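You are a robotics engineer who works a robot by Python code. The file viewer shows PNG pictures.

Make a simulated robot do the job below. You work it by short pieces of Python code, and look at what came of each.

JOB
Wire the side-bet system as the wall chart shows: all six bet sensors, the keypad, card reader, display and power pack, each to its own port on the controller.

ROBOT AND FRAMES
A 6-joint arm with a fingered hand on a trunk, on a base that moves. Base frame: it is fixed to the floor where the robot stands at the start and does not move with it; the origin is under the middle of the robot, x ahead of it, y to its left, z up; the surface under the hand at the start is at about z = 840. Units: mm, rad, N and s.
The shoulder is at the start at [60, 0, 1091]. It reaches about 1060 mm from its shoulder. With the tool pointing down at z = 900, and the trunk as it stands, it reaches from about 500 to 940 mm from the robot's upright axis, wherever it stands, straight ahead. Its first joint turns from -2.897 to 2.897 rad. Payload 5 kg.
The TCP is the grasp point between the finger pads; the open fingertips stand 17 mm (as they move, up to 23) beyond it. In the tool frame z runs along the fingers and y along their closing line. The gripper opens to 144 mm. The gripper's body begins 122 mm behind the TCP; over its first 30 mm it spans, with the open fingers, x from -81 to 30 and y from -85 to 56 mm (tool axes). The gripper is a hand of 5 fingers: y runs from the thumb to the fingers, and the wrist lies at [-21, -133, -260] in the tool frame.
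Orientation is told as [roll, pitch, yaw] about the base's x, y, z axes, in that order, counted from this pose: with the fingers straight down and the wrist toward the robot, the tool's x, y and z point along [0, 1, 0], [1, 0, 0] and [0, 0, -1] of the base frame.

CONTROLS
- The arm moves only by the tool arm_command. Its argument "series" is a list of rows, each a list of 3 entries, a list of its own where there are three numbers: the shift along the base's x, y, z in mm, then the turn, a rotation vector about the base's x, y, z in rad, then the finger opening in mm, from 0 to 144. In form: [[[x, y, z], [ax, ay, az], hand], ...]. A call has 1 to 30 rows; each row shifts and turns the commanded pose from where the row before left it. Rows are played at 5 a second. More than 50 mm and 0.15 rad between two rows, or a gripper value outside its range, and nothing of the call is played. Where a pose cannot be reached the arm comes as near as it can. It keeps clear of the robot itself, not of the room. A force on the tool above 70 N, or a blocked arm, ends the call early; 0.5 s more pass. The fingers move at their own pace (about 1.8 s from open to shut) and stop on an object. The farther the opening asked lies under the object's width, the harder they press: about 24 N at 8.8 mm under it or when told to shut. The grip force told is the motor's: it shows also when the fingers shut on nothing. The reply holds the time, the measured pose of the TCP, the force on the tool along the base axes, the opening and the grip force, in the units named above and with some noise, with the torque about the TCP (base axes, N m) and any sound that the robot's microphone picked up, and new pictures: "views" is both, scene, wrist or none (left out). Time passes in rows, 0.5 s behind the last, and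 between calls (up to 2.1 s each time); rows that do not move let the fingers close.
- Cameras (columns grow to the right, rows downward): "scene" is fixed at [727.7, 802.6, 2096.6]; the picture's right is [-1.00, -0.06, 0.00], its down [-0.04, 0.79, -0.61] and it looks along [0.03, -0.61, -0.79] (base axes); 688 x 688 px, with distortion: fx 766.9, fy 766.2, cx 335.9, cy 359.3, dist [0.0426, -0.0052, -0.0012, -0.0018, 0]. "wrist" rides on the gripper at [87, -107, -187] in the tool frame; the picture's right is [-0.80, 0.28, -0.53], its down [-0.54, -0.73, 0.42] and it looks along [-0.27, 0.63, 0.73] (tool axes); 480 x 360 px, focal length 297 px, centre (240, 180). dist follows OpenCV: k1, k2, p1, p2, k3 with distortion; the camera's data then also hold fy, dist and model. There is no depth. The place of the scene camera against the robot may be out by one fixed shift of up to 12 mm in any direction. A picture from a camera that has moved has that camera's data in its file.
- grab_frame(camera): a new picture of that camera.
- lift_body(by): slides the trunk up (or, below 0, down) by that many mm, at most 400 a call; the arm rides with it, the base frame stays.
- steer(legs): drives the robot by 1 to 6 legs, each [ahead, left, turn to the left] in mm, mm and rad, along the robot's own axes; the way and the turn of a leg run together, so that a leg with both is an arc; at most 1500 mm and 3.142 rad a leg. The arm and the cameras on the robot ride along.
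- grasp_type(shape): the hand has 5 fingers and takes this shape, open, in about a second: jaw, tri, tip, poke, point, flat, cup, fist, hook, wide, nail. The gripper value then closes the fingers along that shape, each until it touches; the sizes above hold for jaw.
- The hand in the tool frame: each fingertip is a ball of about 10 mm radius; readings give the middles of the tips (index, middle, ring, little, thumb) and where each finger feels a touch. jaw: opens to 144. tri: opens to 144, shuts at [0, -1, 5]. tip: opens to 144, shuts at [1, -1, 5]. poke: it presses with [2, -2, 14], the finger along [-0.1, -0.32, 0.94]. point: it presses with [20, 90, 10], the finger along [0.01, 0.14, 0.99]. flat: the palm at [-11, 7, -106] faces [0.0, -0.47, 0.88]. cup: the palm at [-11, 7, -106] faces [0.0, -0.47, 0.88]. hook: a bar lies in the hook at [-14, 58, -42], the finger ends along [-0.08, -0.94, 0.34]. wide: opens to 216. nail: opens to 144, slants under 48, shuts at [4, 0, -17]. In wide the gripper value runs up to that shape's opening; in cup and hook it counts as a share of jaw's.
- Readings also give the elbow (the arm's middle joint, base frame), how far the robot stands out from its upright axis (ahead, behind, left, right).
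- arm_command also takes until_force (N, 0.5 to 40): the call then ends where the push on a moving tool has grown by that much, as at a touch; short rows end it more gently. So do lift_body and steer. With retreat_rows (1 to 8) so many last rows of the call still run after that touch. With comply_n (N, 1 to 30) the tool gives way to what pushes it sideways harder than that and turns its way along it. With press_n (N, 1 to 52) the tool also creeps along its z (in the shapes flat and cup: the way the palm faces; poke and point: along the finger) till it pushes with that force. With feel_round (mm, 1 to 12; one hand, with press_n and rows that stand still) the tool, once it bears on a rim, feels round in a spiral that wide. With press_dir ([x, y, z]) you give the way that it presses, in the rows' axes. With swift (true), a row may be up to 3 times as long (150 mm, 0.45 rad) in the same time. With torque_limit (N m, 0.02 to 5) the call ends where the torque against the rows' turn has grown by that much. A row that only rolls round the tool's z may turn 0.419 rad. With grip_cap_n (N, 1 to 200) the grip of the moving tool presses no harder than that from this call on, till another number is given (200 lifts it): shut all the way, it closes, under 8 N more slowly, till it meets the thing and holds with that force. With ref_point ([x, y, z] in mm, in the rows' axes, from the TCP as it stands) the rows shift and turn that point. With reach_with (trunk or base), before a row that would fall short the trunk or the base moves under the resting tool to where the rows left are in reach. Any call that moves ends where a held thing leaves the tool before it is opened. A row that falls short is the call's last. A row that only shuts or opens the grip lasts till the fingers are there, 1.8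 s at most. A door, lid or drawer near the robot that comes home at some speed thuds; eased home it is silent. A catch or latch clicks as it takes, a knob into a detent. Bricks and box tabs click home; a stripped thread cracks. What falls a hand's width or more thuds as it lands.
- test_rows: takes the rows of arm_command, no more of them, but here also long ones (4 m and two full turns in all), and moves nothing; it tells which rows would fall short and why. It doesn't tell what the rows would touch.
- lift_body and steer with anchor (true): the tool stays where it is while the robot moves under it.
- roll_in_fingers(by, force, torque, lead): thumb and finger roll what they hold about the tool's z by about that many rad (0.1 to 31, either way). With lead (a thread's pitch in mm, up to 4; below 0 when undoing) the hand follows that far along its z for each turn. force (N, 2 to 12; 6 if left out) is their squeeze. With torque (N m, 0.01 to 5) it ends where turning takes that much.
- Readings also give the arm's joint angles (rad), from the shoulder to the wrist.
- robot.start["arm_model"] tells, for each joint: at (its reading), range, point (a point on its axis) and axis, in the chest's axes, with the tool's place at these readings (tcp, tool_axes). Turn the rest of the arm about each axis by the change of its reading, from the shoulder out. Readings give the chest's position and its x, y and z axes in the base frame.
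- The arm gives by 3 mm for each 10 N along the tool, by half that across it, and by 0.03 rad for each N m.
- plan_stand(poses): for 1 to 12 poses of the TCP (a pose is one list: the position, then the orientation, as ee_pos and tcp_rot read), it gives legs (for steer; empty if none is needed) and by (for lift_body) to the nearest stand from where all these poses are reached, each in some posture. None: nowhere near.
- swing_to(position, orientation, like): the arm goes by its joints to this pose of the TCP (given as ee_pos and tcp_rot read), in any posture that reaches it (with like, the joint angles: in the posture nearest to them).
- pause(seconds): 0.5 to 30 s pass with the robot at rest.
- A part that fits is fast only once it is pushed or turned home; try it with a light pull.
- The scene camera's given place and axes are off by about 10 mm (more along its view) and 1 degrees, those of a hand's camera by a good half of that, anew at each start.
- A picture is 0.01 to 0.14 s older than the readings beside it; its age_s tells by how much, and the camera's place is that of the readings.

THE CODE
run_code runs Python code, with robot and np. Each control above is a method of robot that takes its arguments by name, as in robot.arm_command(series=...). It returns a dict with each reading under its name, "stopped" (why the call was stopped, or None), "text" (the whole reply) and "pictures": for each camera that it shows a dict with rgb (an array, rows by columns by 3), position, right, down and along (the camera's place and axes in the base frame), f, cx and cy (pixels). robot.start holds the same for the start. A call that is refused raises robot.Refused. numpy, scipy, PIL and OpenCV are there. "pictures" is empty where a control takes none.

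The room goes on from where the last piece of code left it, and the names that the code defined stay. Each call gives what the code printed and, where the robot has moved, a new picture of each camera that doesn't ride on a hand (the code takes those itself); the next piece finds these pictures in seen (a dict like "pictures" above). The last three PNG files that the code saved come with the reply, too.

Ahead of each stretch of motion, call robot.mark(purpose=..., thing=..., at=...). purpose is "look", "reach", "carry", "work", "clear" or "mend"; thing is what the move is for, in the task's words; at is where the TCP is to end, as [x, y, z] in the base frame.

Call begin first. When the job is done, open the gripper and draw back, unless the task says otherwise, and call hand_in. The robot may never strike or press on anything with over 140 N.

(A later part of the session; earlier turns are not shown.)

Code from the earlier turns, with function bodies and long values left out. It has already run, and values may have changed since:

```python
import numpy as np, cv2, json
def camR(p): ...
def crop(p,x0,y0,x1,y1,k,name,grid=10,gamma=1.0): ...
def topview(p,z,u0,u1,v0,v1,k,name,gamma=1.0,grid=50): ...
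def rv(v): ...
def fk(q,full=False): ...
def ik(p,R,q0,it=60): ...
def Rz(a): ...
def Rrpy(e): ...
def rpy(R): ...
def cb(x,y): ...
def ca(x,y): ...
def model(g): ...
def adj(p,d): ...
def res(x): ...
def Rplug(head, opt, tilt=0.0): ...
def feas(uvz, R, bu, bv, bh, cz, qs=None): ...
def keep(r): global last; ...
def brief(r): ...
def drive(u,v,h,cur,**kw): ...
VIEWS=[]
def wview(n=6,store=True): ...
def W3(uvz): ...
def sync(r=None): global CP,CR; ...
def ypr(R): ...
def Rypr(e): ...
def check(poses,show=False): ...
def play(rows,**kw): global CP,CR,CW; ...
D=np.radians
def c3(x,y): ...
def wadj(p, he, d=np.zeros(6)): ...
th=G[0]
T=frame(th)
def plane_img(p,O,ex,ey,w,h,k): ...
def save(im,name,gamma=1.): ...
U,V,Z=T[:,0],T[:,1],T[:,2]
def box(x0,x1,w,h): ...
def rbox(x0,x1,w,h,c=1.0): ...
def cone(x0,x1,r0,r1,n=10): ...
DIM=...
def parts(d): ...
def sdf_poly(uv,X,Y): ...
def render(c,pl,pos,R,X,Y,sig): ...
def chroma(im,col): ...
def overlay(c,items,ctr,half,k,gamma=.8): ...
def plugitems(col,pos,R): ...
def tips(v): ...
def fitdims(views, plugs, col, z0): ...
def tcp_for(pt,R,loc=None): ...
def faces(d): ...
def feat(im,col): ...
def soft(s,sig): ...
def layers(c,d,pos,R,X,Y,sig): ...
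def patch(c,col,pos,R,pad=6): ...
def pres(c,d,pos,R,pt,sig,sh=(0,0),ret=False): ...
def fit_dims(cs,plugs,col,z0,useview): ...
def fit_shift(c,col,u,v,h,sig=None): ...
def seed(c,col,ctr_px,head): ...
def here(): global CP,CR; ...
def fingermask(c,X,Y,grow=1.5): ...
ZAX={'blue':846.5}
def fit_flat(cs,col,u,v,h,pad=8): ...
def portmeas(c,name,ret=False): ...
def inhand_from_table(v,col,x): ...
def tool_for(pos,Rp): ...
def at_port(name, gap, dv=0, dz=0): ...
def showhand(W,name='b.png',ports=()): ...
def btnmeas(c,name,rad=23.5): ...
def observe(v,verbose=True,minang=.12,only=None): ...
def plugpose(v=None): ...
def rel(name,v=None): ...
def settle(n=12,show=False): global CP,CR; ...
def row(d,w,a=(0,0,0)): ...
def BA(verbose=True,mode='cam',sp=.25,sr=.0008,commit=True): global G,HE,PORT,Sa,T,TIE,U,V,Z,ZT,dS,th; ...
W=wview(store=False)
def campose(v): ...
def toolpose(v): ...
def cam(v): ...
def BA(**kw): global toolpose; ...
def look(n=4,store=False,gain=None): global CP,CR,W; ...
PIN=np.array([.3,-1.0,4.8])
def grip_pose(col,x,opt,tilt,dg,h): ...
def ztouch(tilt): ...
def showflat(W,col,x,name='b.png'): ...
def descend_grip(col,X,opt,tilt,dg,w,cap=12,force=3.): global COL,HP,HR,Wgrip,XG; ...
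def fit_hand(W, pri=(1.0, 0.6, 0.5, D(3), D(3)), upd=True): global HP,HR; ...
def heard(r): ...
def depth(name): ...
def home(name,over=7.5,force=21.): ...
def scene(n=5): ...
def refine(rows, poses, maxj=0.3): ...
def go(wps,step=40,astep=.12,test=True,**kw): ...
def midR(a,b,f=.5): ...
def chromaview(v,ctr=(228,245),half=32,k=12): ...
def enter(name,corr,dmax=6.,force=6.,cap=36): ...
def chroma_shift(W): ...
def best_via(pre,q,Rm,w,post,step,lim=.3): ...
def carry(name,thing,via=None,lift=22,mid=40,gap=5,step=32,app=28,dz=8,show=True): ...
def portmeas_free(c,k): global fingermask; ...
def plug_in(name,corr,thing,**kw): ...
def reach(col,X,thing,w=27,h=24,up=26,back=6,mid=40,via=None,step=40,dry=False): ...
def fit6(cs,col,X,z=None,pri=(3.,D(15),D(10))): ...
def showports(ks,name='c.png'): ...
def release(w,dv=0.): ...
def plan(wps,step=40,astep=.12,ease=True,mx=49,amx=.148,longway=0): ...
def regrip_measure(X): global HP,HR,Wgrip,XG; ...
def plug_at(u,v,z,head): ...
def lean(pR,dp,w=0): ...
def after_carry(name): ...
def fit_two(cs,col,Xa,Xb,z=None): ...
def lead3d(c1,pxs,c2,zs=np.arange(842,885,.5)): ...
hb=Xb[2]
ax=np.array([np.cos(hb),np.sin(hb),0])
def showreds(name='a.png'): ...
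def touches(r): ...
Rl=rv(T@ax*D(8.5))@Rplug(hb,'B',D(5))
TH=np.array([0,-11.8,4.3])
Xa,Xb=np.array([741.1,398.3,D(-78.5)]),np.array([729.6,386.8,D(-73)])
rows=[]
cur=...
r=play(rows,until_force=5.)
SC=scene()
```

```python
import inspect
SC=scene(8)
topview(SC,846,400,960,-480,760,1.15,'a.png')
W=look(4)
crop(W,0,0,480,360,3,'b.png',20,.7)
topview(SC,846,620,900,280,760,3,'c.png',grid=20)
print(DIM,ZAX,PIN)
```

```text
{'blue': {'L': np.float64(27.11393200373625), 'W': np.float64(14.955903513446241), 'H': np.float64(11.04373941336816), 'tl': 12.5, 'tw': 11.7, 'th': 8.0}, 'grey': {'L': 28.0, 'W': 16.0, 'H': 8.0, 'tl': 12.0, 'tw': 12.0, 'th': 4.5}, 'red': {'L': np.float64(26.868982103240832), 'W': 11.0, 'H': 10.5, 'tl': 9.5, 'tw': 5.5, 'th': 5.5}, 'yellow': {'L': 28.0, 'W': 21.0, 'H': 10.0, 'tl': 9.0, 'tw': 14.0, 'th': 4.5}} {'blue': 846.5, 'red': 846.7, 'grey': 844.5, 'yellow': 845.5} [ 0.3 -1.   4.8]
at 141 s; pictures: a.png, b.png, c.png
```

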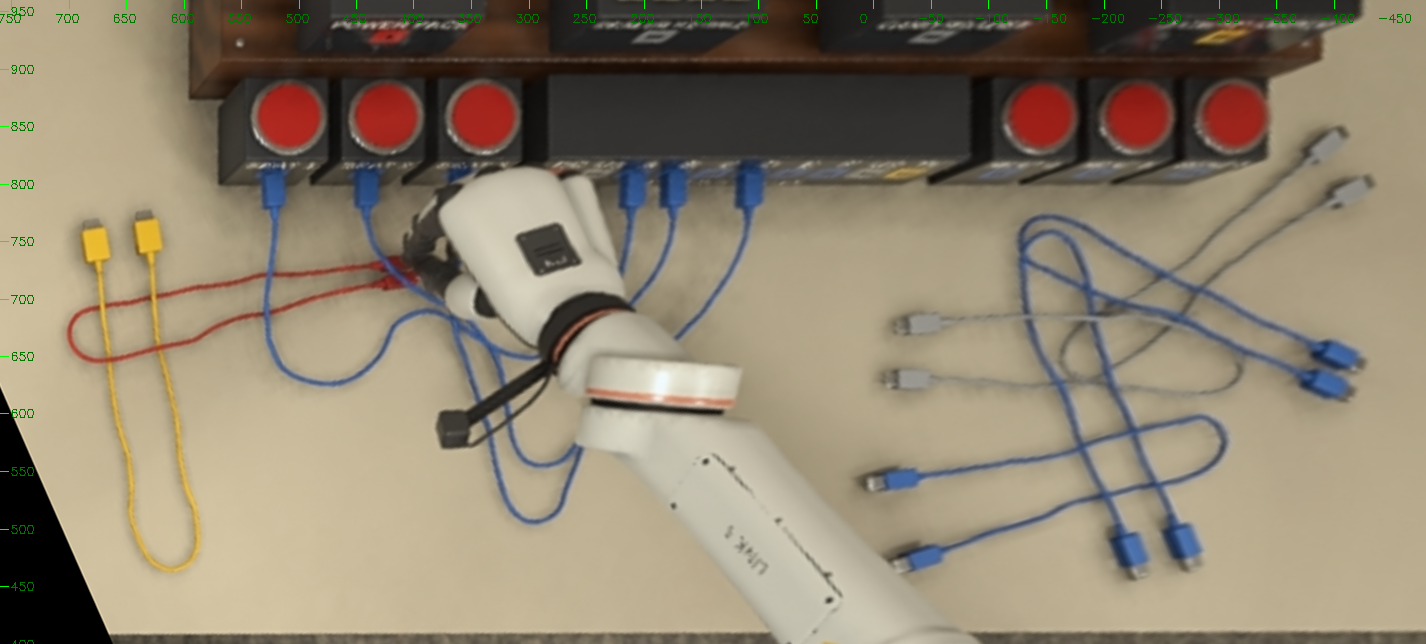

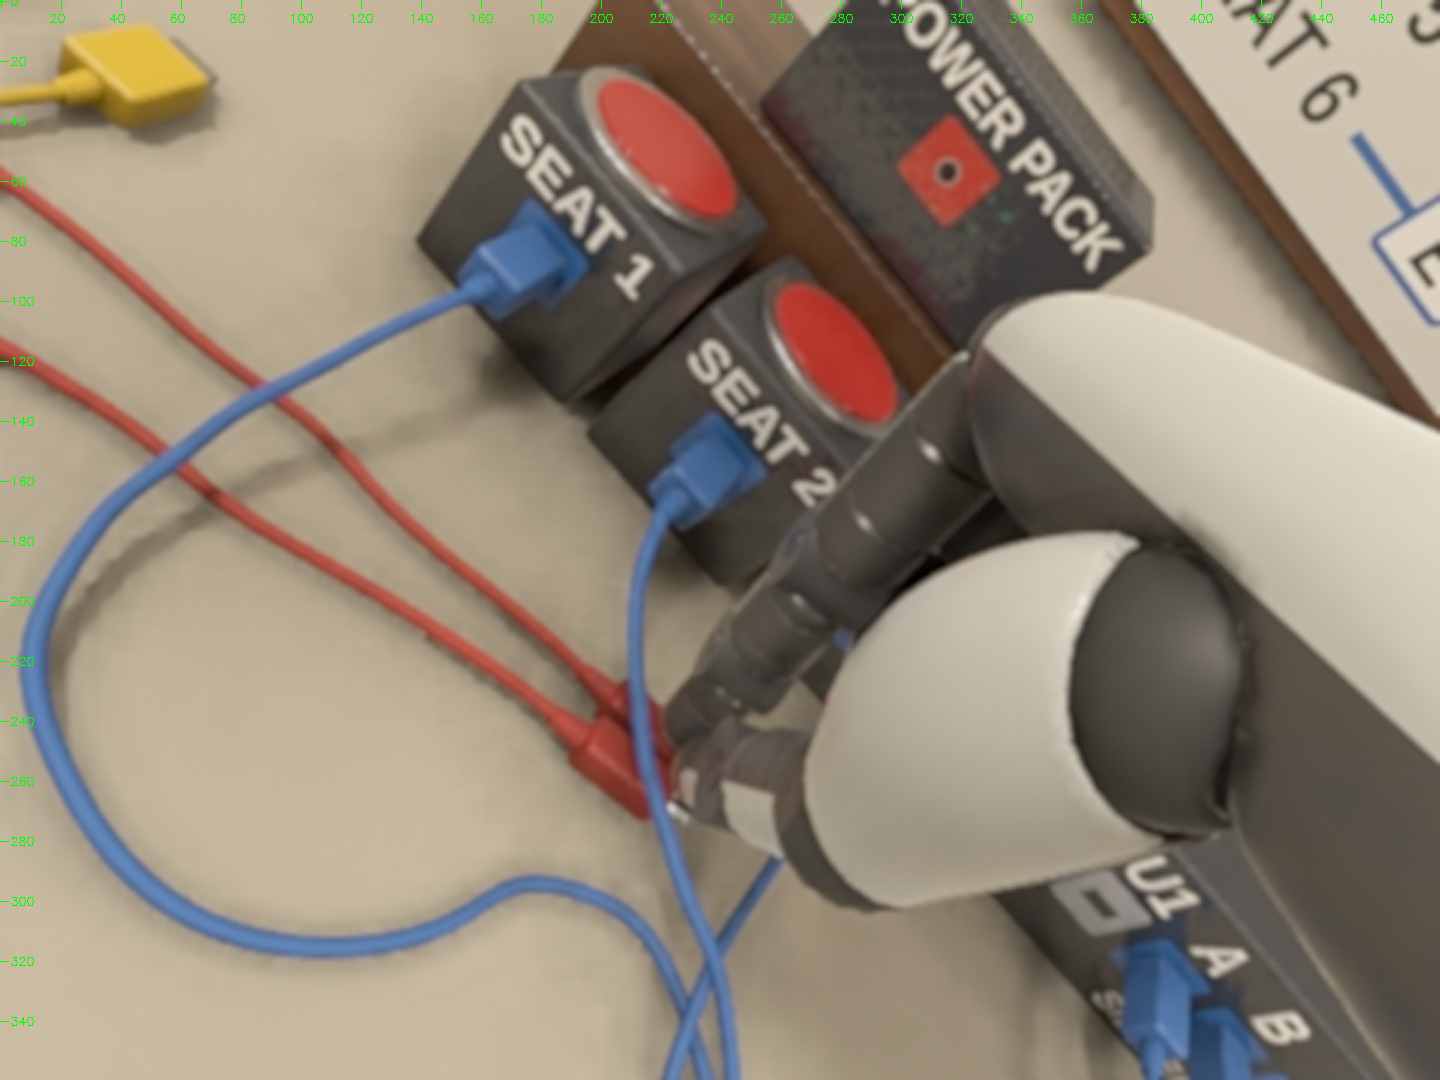

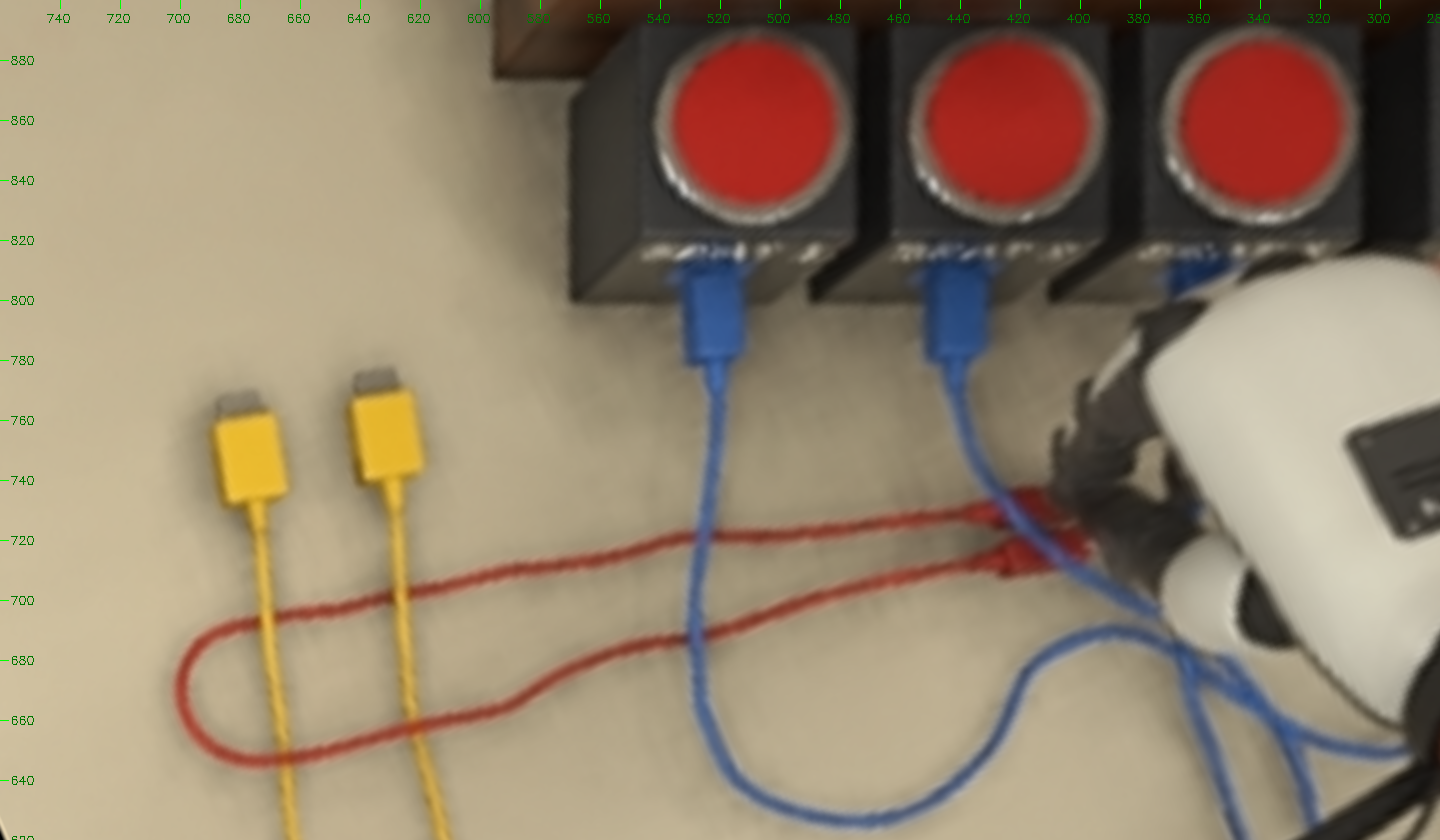

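```python
print(W['read']['fingertips'], W['read']['joint angles'])
print((tips(W)@T).round(1))
Xb=fit_flat([cam(W),SC],'red',721,397,D(-76)); print(Xb[:2],np.degrees(Xb[2]))
Xa=np.array([736.,400,D(-82)])
showreds('a.png')
OPT='B';TL=D(13);DG=18
Rd=Rplug(D(-76),OPT,TL)
IT=np.array(W['read']['fingertips'][0]); TT=np.array(W['read']['fingertips'][4])
def ipose(uvz,R=None):
    R=Rd if R is None else R
    return W3(uvz)-R@IT
p=ipose([715,418,863.5]); print('tcp',(p@T).round(1),'thumb',((p+Rd@TT)@T).round(1))
wp=[(CP+Z*22-U*3,CR,2),(ipose([712,424,889]),midR(CR,Rd),2),(ipose([697,434,880]),Rd,2)]
print(check(refine(*plan(wp,25))[1],True))
for nm in('PP','DC'):
  for tl in (8,13):
    R=Rplug(0,'B',D(tl)); p=tcp_for(PORT[nm]-U*18,R)
    print(nm,tl,feas(p@T,R,57,317.5,th,1035))
```

```text
[[2.8, 7.2, 5.9], [-12.1, -4.2, -79.1], [-36.6, -8.3, -88.5], [-51.5, -8.0, -97.0], [-4.5, -6.1, 2.8]] [-0.089, 0.253, 0.0, 2.103, 1.733, 0.079, -1.969]
[[735.5 407.8 861.4]
 [724.3 397.3 863.1]]
[711.496 410.715] -86.59172827693993
tcp [708.4 414.9 869.9] thumb [703.6 408.6 868.2]
[[-0.09  0.24  2.1   1.47  0.08 -1.7 ]
 [-0.09  0.22  2.1   1.22  0.08 -1.45]
 [-0.1   0.21  2.1   0.96  0.07 -1.19]
 [-0.11  0.2   2.1   0.68  0.08 -0.9 ]
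 [-0.12  0.2   2.1   0.42  0.08 -0.64]
 [-0.12  0.19  2.1   0.21  0.09 -0.44]
 [-0.16  0.18  2.1  -0.29  0.13  0.05]
 [-0.19  0.17  2.09 -0.53  0.19  0.27]
 [-0.22  0.17  2.09 -0.66  0.25  0.38]
 [-0.27  0.19  2.07 -0.8   0.34  0.49]]
(np.float64(9.740236852686731e-05), np.float64(0.5010602884225515), array([-0.266,  0.187,  0.   ,  2.073, -0.802,  0.341,  0.486]))
PP 8 (array([-0.033,  1.001,  0.   ,  0.591,  0.128,  1.708, -2.163]), np.float64(0.13167204299145238))
PP 13 (array([-0.034,  0.867,  0.   ,  0.831,  0.234,  1.509, -2.201]), np.float64(0.20038087034327728))
DC 8 (array([ 0.238,  0.773,  0.   ,  1.195,  0.238,  1.538, -2.543]), np.float64(0.2906841899930011))
DC 13 (array([ 0.246,  0.706,  0.   ,  1.313,  0.332,  1.421, -2.605]), np.float64(0.31459143832551534))
at 141 s; pictures: a.png
```

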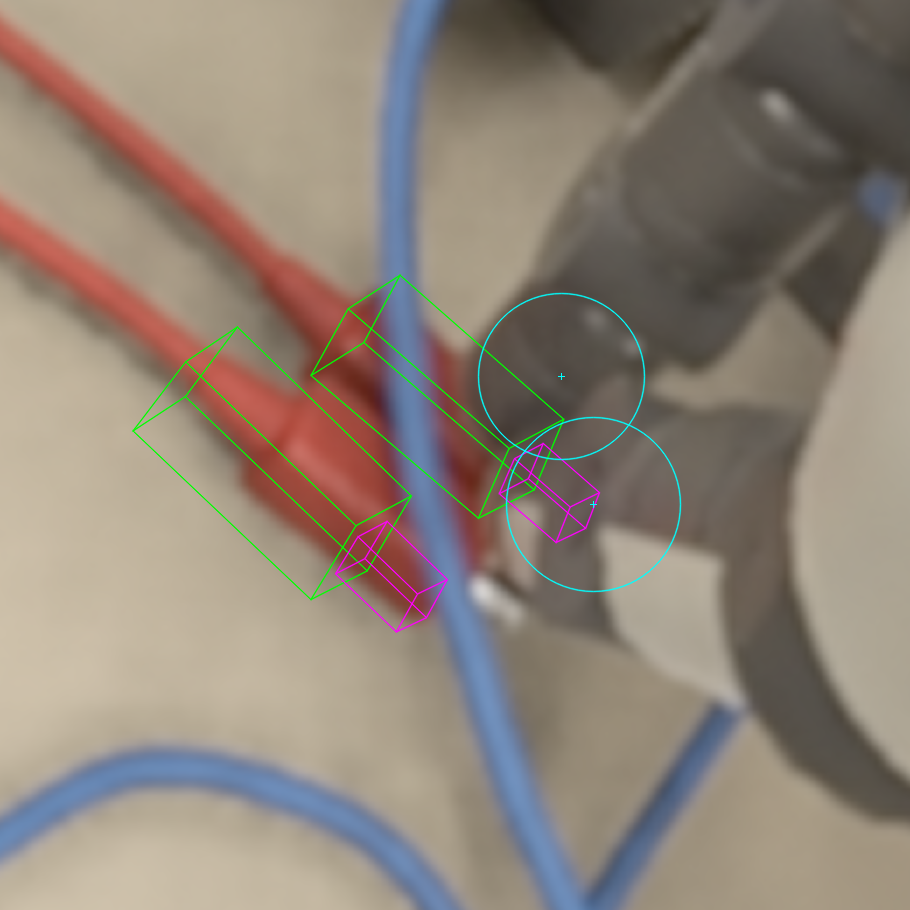

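```python
IT=np.array([1.5,14,6.]); 
robot.mark(purpose="mend",thing="red power plug: slide it apart from its twin",at=ipose([715,418,863.5]).round().tolist())
wp=[(CP+Z*20-U*3,CR,6),(ipose([712,424,891]),midR(CR,Rd),10),(ipose([699,436,884]),Rd,10)]
print(check(refine(*plan(wp,25,.09))[1])[:2])
r=go(wp,25,.09)
W=look(4,store=True); print(W['read']['fingertips'],(tips(W)@T).round(1))
SC=scene(6); topview(SC,846,620,820,320,560,5,'c.png',grid=20)
crop(W,0,0,480,360,3,'b.png',20,.7)
Xb=np.array([721,397,D(-76)]); showreds('a.png')
```

```text
(np.float64(9.669287127640256e-05), np.float64(0.4283326208254662))
t 143.7 uvz [687.1 434.4 889.3] rot [-0.227, -0.006, -0.109] F(uvz) [-0.3  1.1  0.4] w 10.3 g 0.0 stop None
[[2.0, 14.4, 4.8], [-12.5, -4.6, -67.3], [-36.4, -9.7, -78.0], [-50.1, -12.3, -87.6], [0.3, -16.3, 3.1]] [[699.9 437.7 884.6]
 [670.4 428.9 886.4]]
at 144 s; pictures: scene, c.png, b.png, a.png
```

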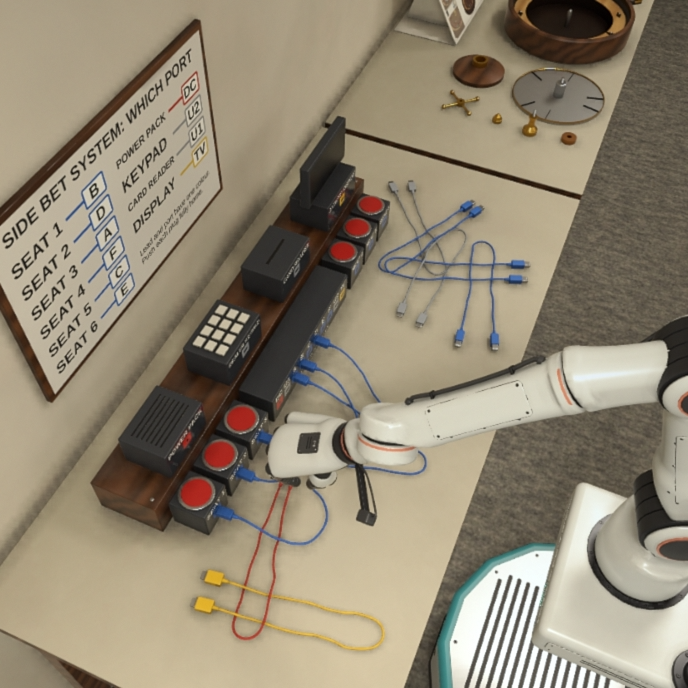

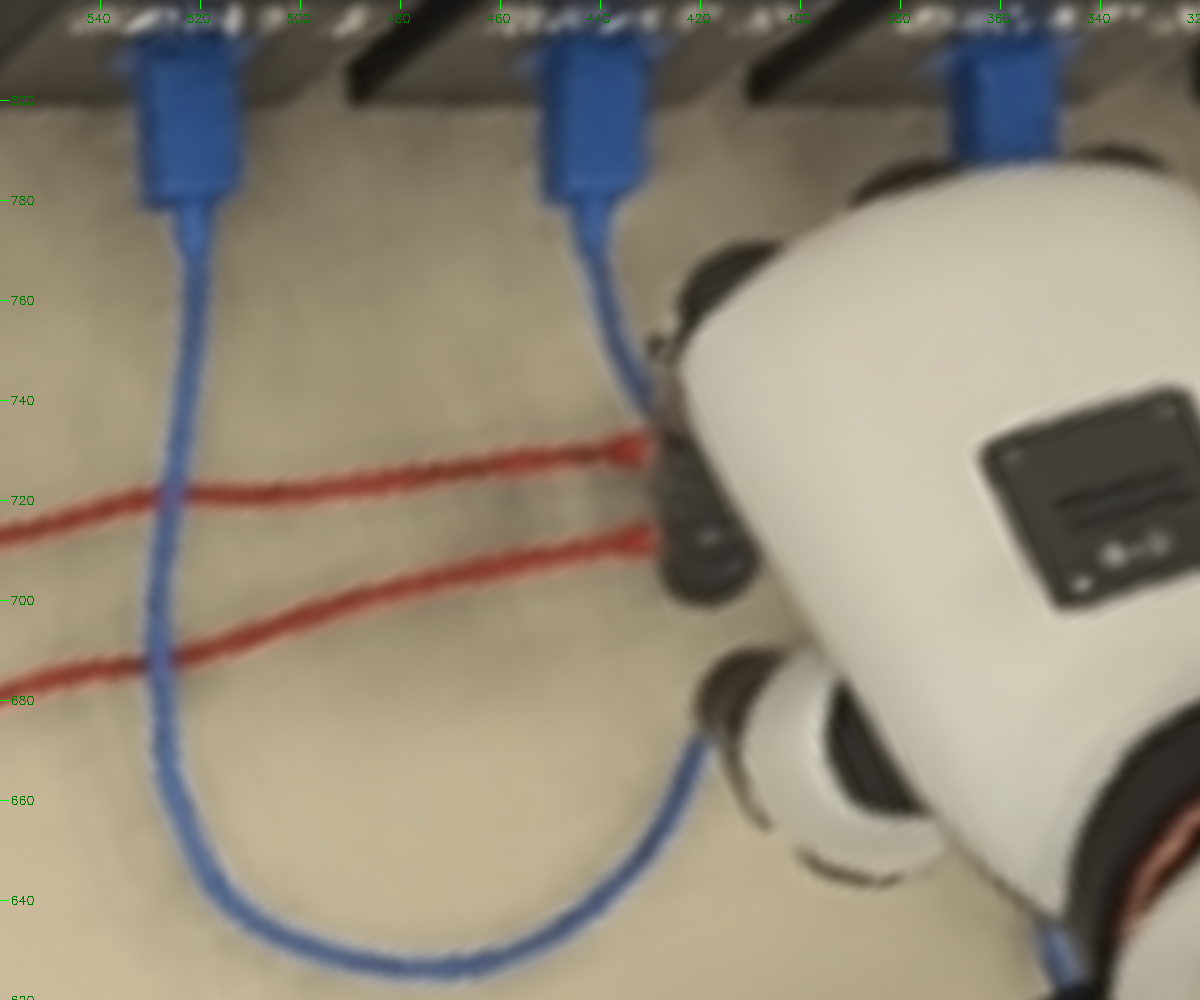

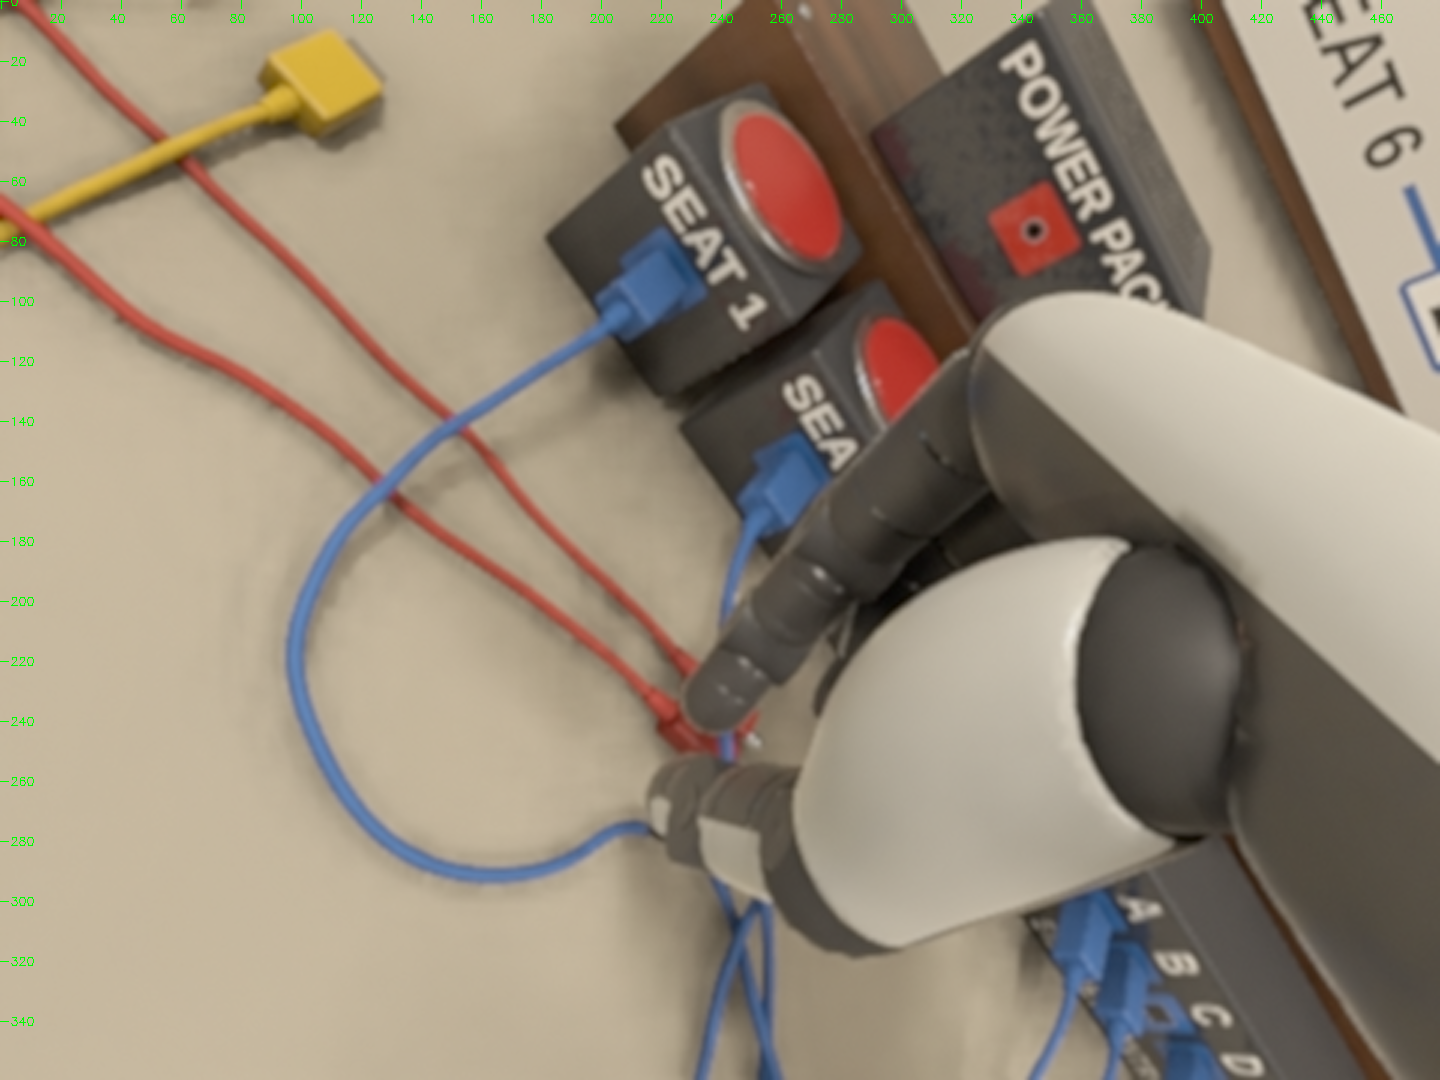

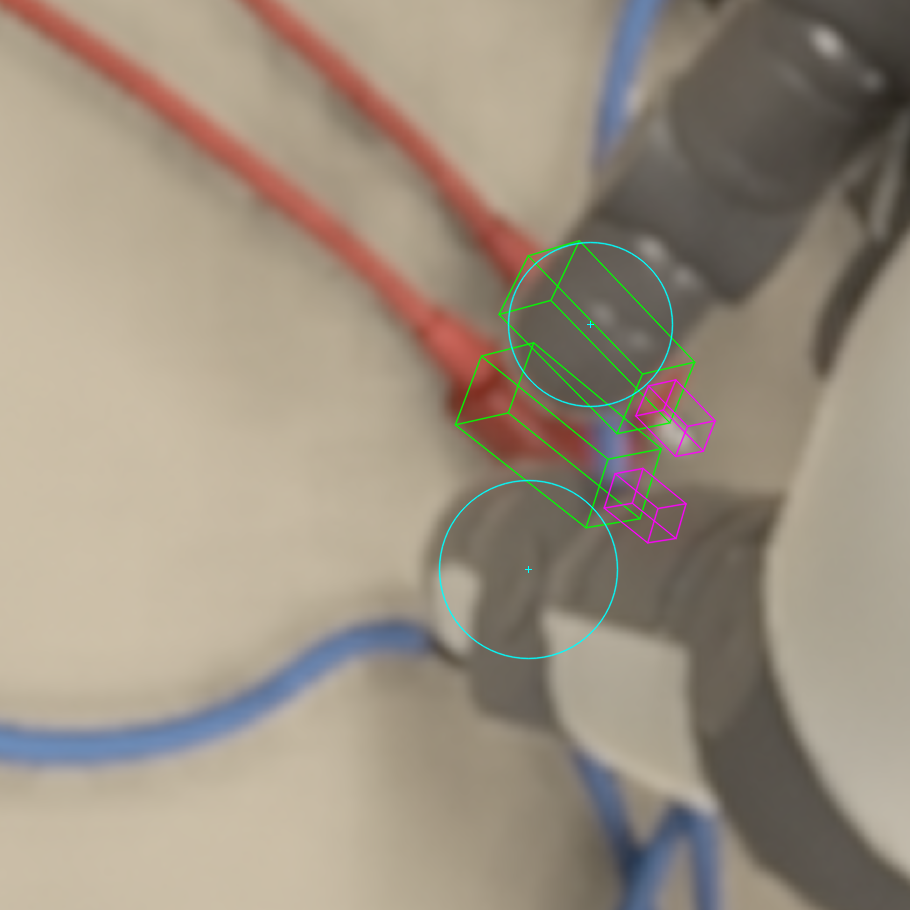

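```python
IT=np.array(W['read']['fingertips'][0]); look(1,gain=.8)
wp=[(ipose([708,439,871]),Rd,10),(ipose([714,428,866.5]),Rd,10),(ipose([715.8,417.5,866]),Rd,10)]
rows,_=plan(wp,12,ease=False)
rows+=[row([0,0,-2.],10)]*4
r=play(rows,until_force=3.); brief(r); print(r.get('touch'))
W=look(4,gain=1.); print((tips(W)@T).round(1)); showreds('a.png')
```

```text
t 146.1 uvz [702.5 413.2 870.4] rot [-0.226, -0.002, -0.107] F(uvz) [-0.3  0.3  0.8] w 9.8 g 0.0 stop stopped in row 6: the force on the tool changed by as much as was asked; the commanded pose now lies on the row's line, as far along as the tool got
[[5.0, 17.7, 18.2], None, None, None, None]
[[716.9 414.9 865. ]
 [686.7 408.  867.9]]
at 146 s; pictures: scene, a.png
```

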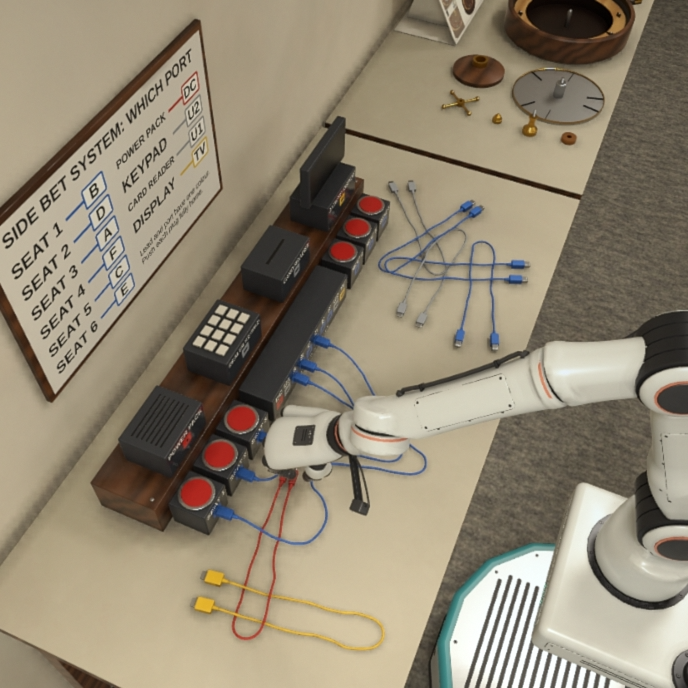

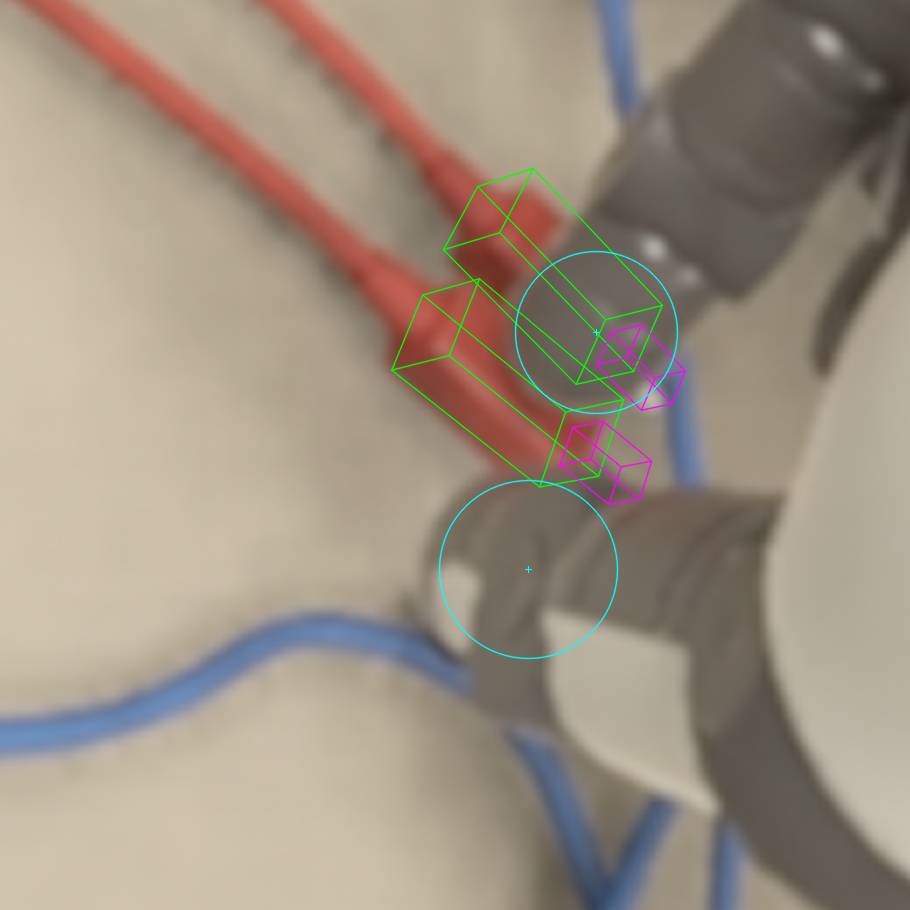

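```python
p,R=toolpose(W); c=(p+R@np.array([5.0,17.7,18.2])); print('contact',(c@T).round(1))
n=np.array([np.cos(D(14)),np.sin(D(14)),0]); print('off axis',((c@T-np.array([721,397,0]))@n).round(1))
off=8.6-((c@T-np.array([721,397,0]))@n)
rows=[row(n*off+[0,0,.5],10)]+[row([0,0,-2.],10)]*4
r=play(rows,until_force=3.5); brief(r); print(r.get('touch'))
W=look(4,gain=1.); print((tips(W)@T).round(1)); showreds('a.png')
p,R=toolpose(W)
for t in r['touch']:
    if t: print(((p+R@np.array(t))@T).round(1))
```

```text
contact [719.4 417.5 852.2]
off axis 3.4
t 147.8 uvz [708.1 413.1 867.5] rot [-0.224, -0.002, -0.109] F(uvz) [-1.1 -0.5  1.4] w 10.2 g 0.0 stop stopped in row 5: the force on the tool changed by as much as was asked; the commanded pose now lies on the row's line, as far along as the tool got
[[2.8, 12.2, 14.5], None, None, None, None]
[[721.5 415.8 861.7]
 [692.  408.7 864.6]]
[719.7 415.5 853. ]
at 148 s; pictures: scene, a.png
```

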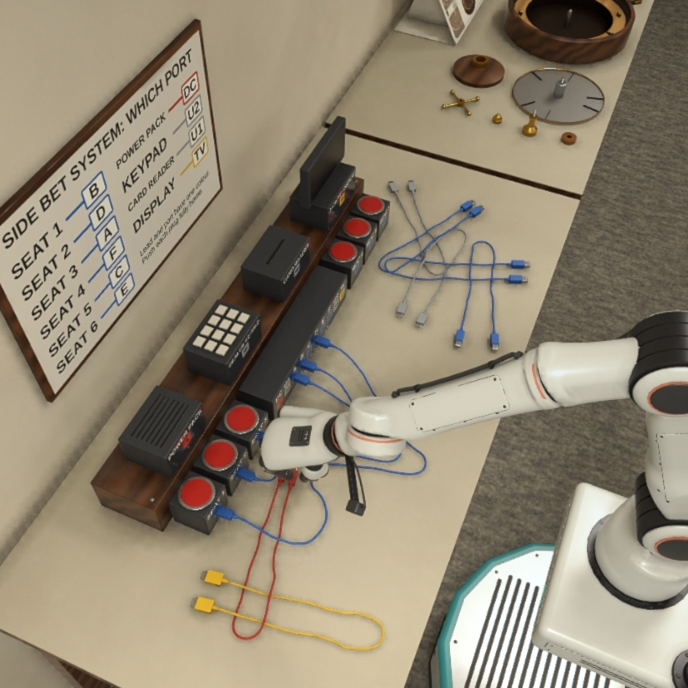

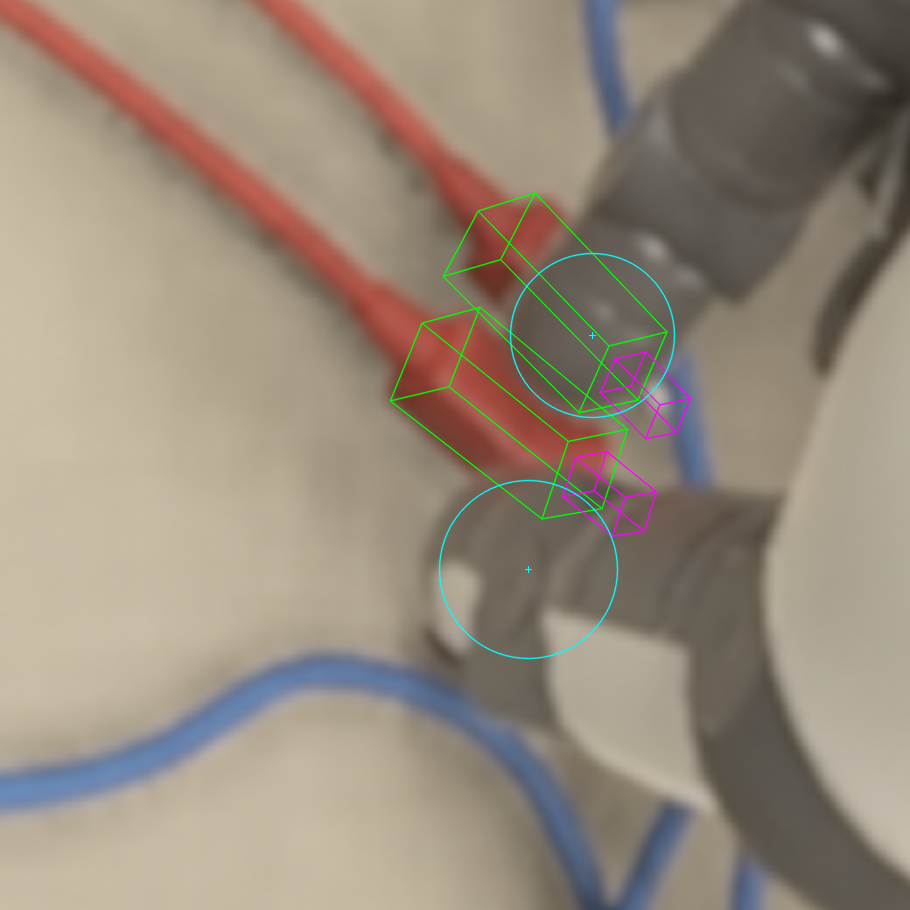

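```python
robot.mark(purpose="mend",thing="red power plug: slide it into the clear window",at=(CP+T@np.array([-31,56,0.])).round().tolist())
rows=[row([-4,3,0],10),row([-5,7,0],10)]+[row([-22/4,46/4,0],10)]*4
r=play(rows,press_n=3.,press_dir=[0,0,-1]); brief(r); print(r.get('touch'))
W=look(4,gain=1.); print((tips(W)@T).round(1))
Xb=fit_flat([cam(W)],'red',691,453,D(-76)); print(Xb[:2],np.degrees(Xb[2])); showreds('a.png'); crop(W,0,0,480,360,3,'b.png',20,.7)
```

```text
t 149.5 uvz [676.  470.9 862.9] rot [-0.226, -0.002, -0.109] F(uvz) [-0.7 -0.1 -0.6] w 11.0 g 0.0 stop None
None
[[689.4 474.2 857.9]
 [659.9 466.  859.9]]
[783.694 443.63 ] -30.739667120341657
at 150 s; pictures: scene, a.png, b.png
```

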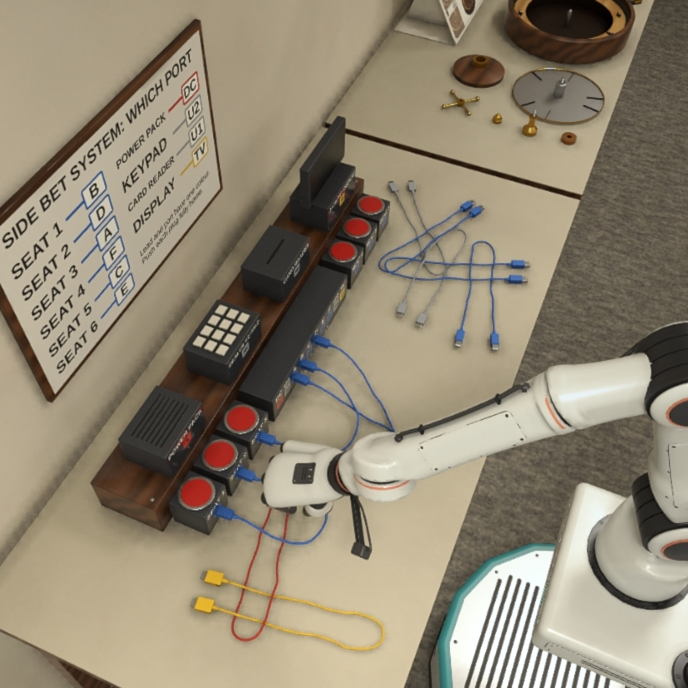

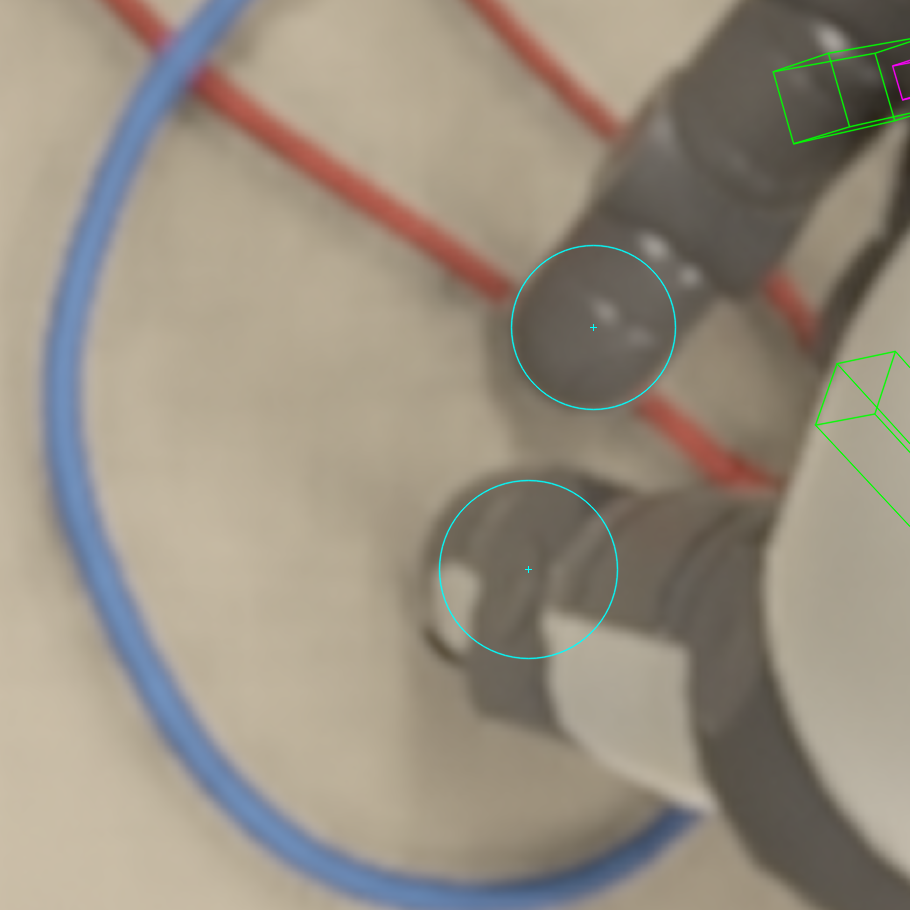

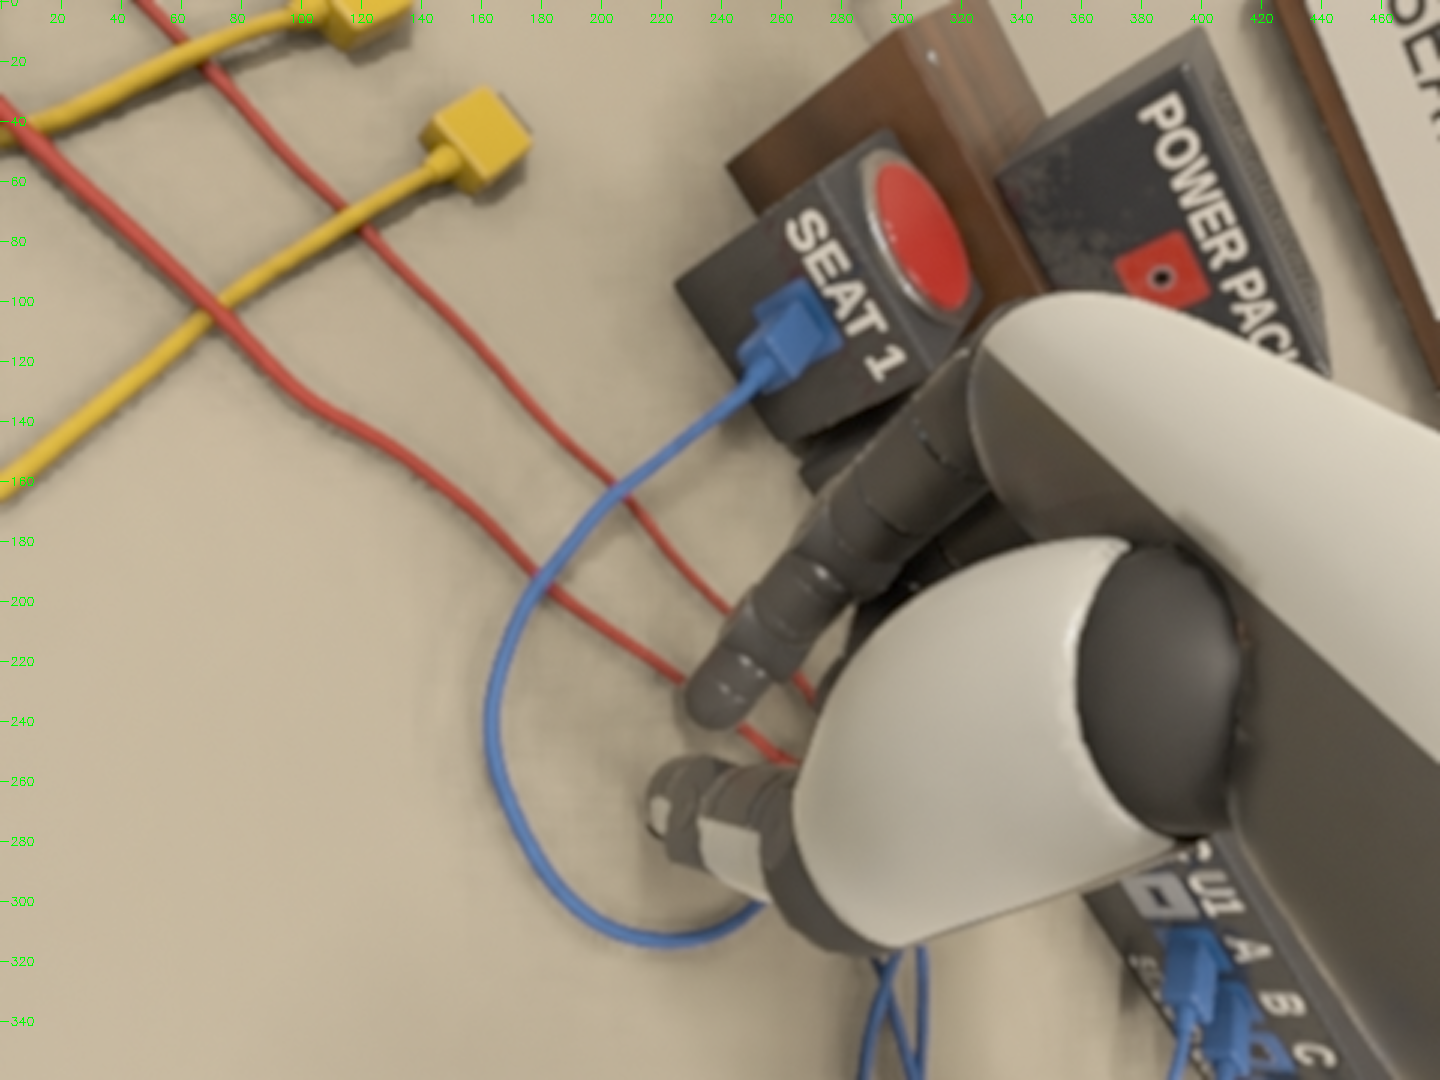

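```python
def unp(c,px,z):
    R=camR(c); x=(np.array(px,float)-[c['cx'],c['cy']])/c['f']
    d=R.T@np.array([x[0],x[1],1.]); t=(z-c['position'][2])/d[2]; return ((c['position']+t*d)@T).round(1)
c=cam(W)
for px,z in[((182,197),843),((210,215),843.5),((227,226),845),((249,243),846.5),((258,251),846.7),((264,254),848),((268,226),846),((272,234),846.5),((240,201),844)]: print(px,unp(c,px,z))
crop(W,200,190,300,290,10,'a.png',10,.6)
SC=scene(6); topview(SC,846,620,820,320,560,5,'c.png',grid=20)
```

```text
(182, 197) [677.4 524.2 843. ]
(210, 215) [687.7 497.1 843.5]
(227, 226) [693.5 479.5 845. ]
(249, 243) [700.3 453.1 846.5]
(258, 251) [702.8 440.8 846.7]
(264, 254) [705.3 434.4 848. ]
(268, 226) [733.3 443.9 846. ]
(272, 234) [730.7 435.7 846.5]
(240, 201) [724.7 482.8 844. ]
at 150 s; pictures: a.png, c.png
```

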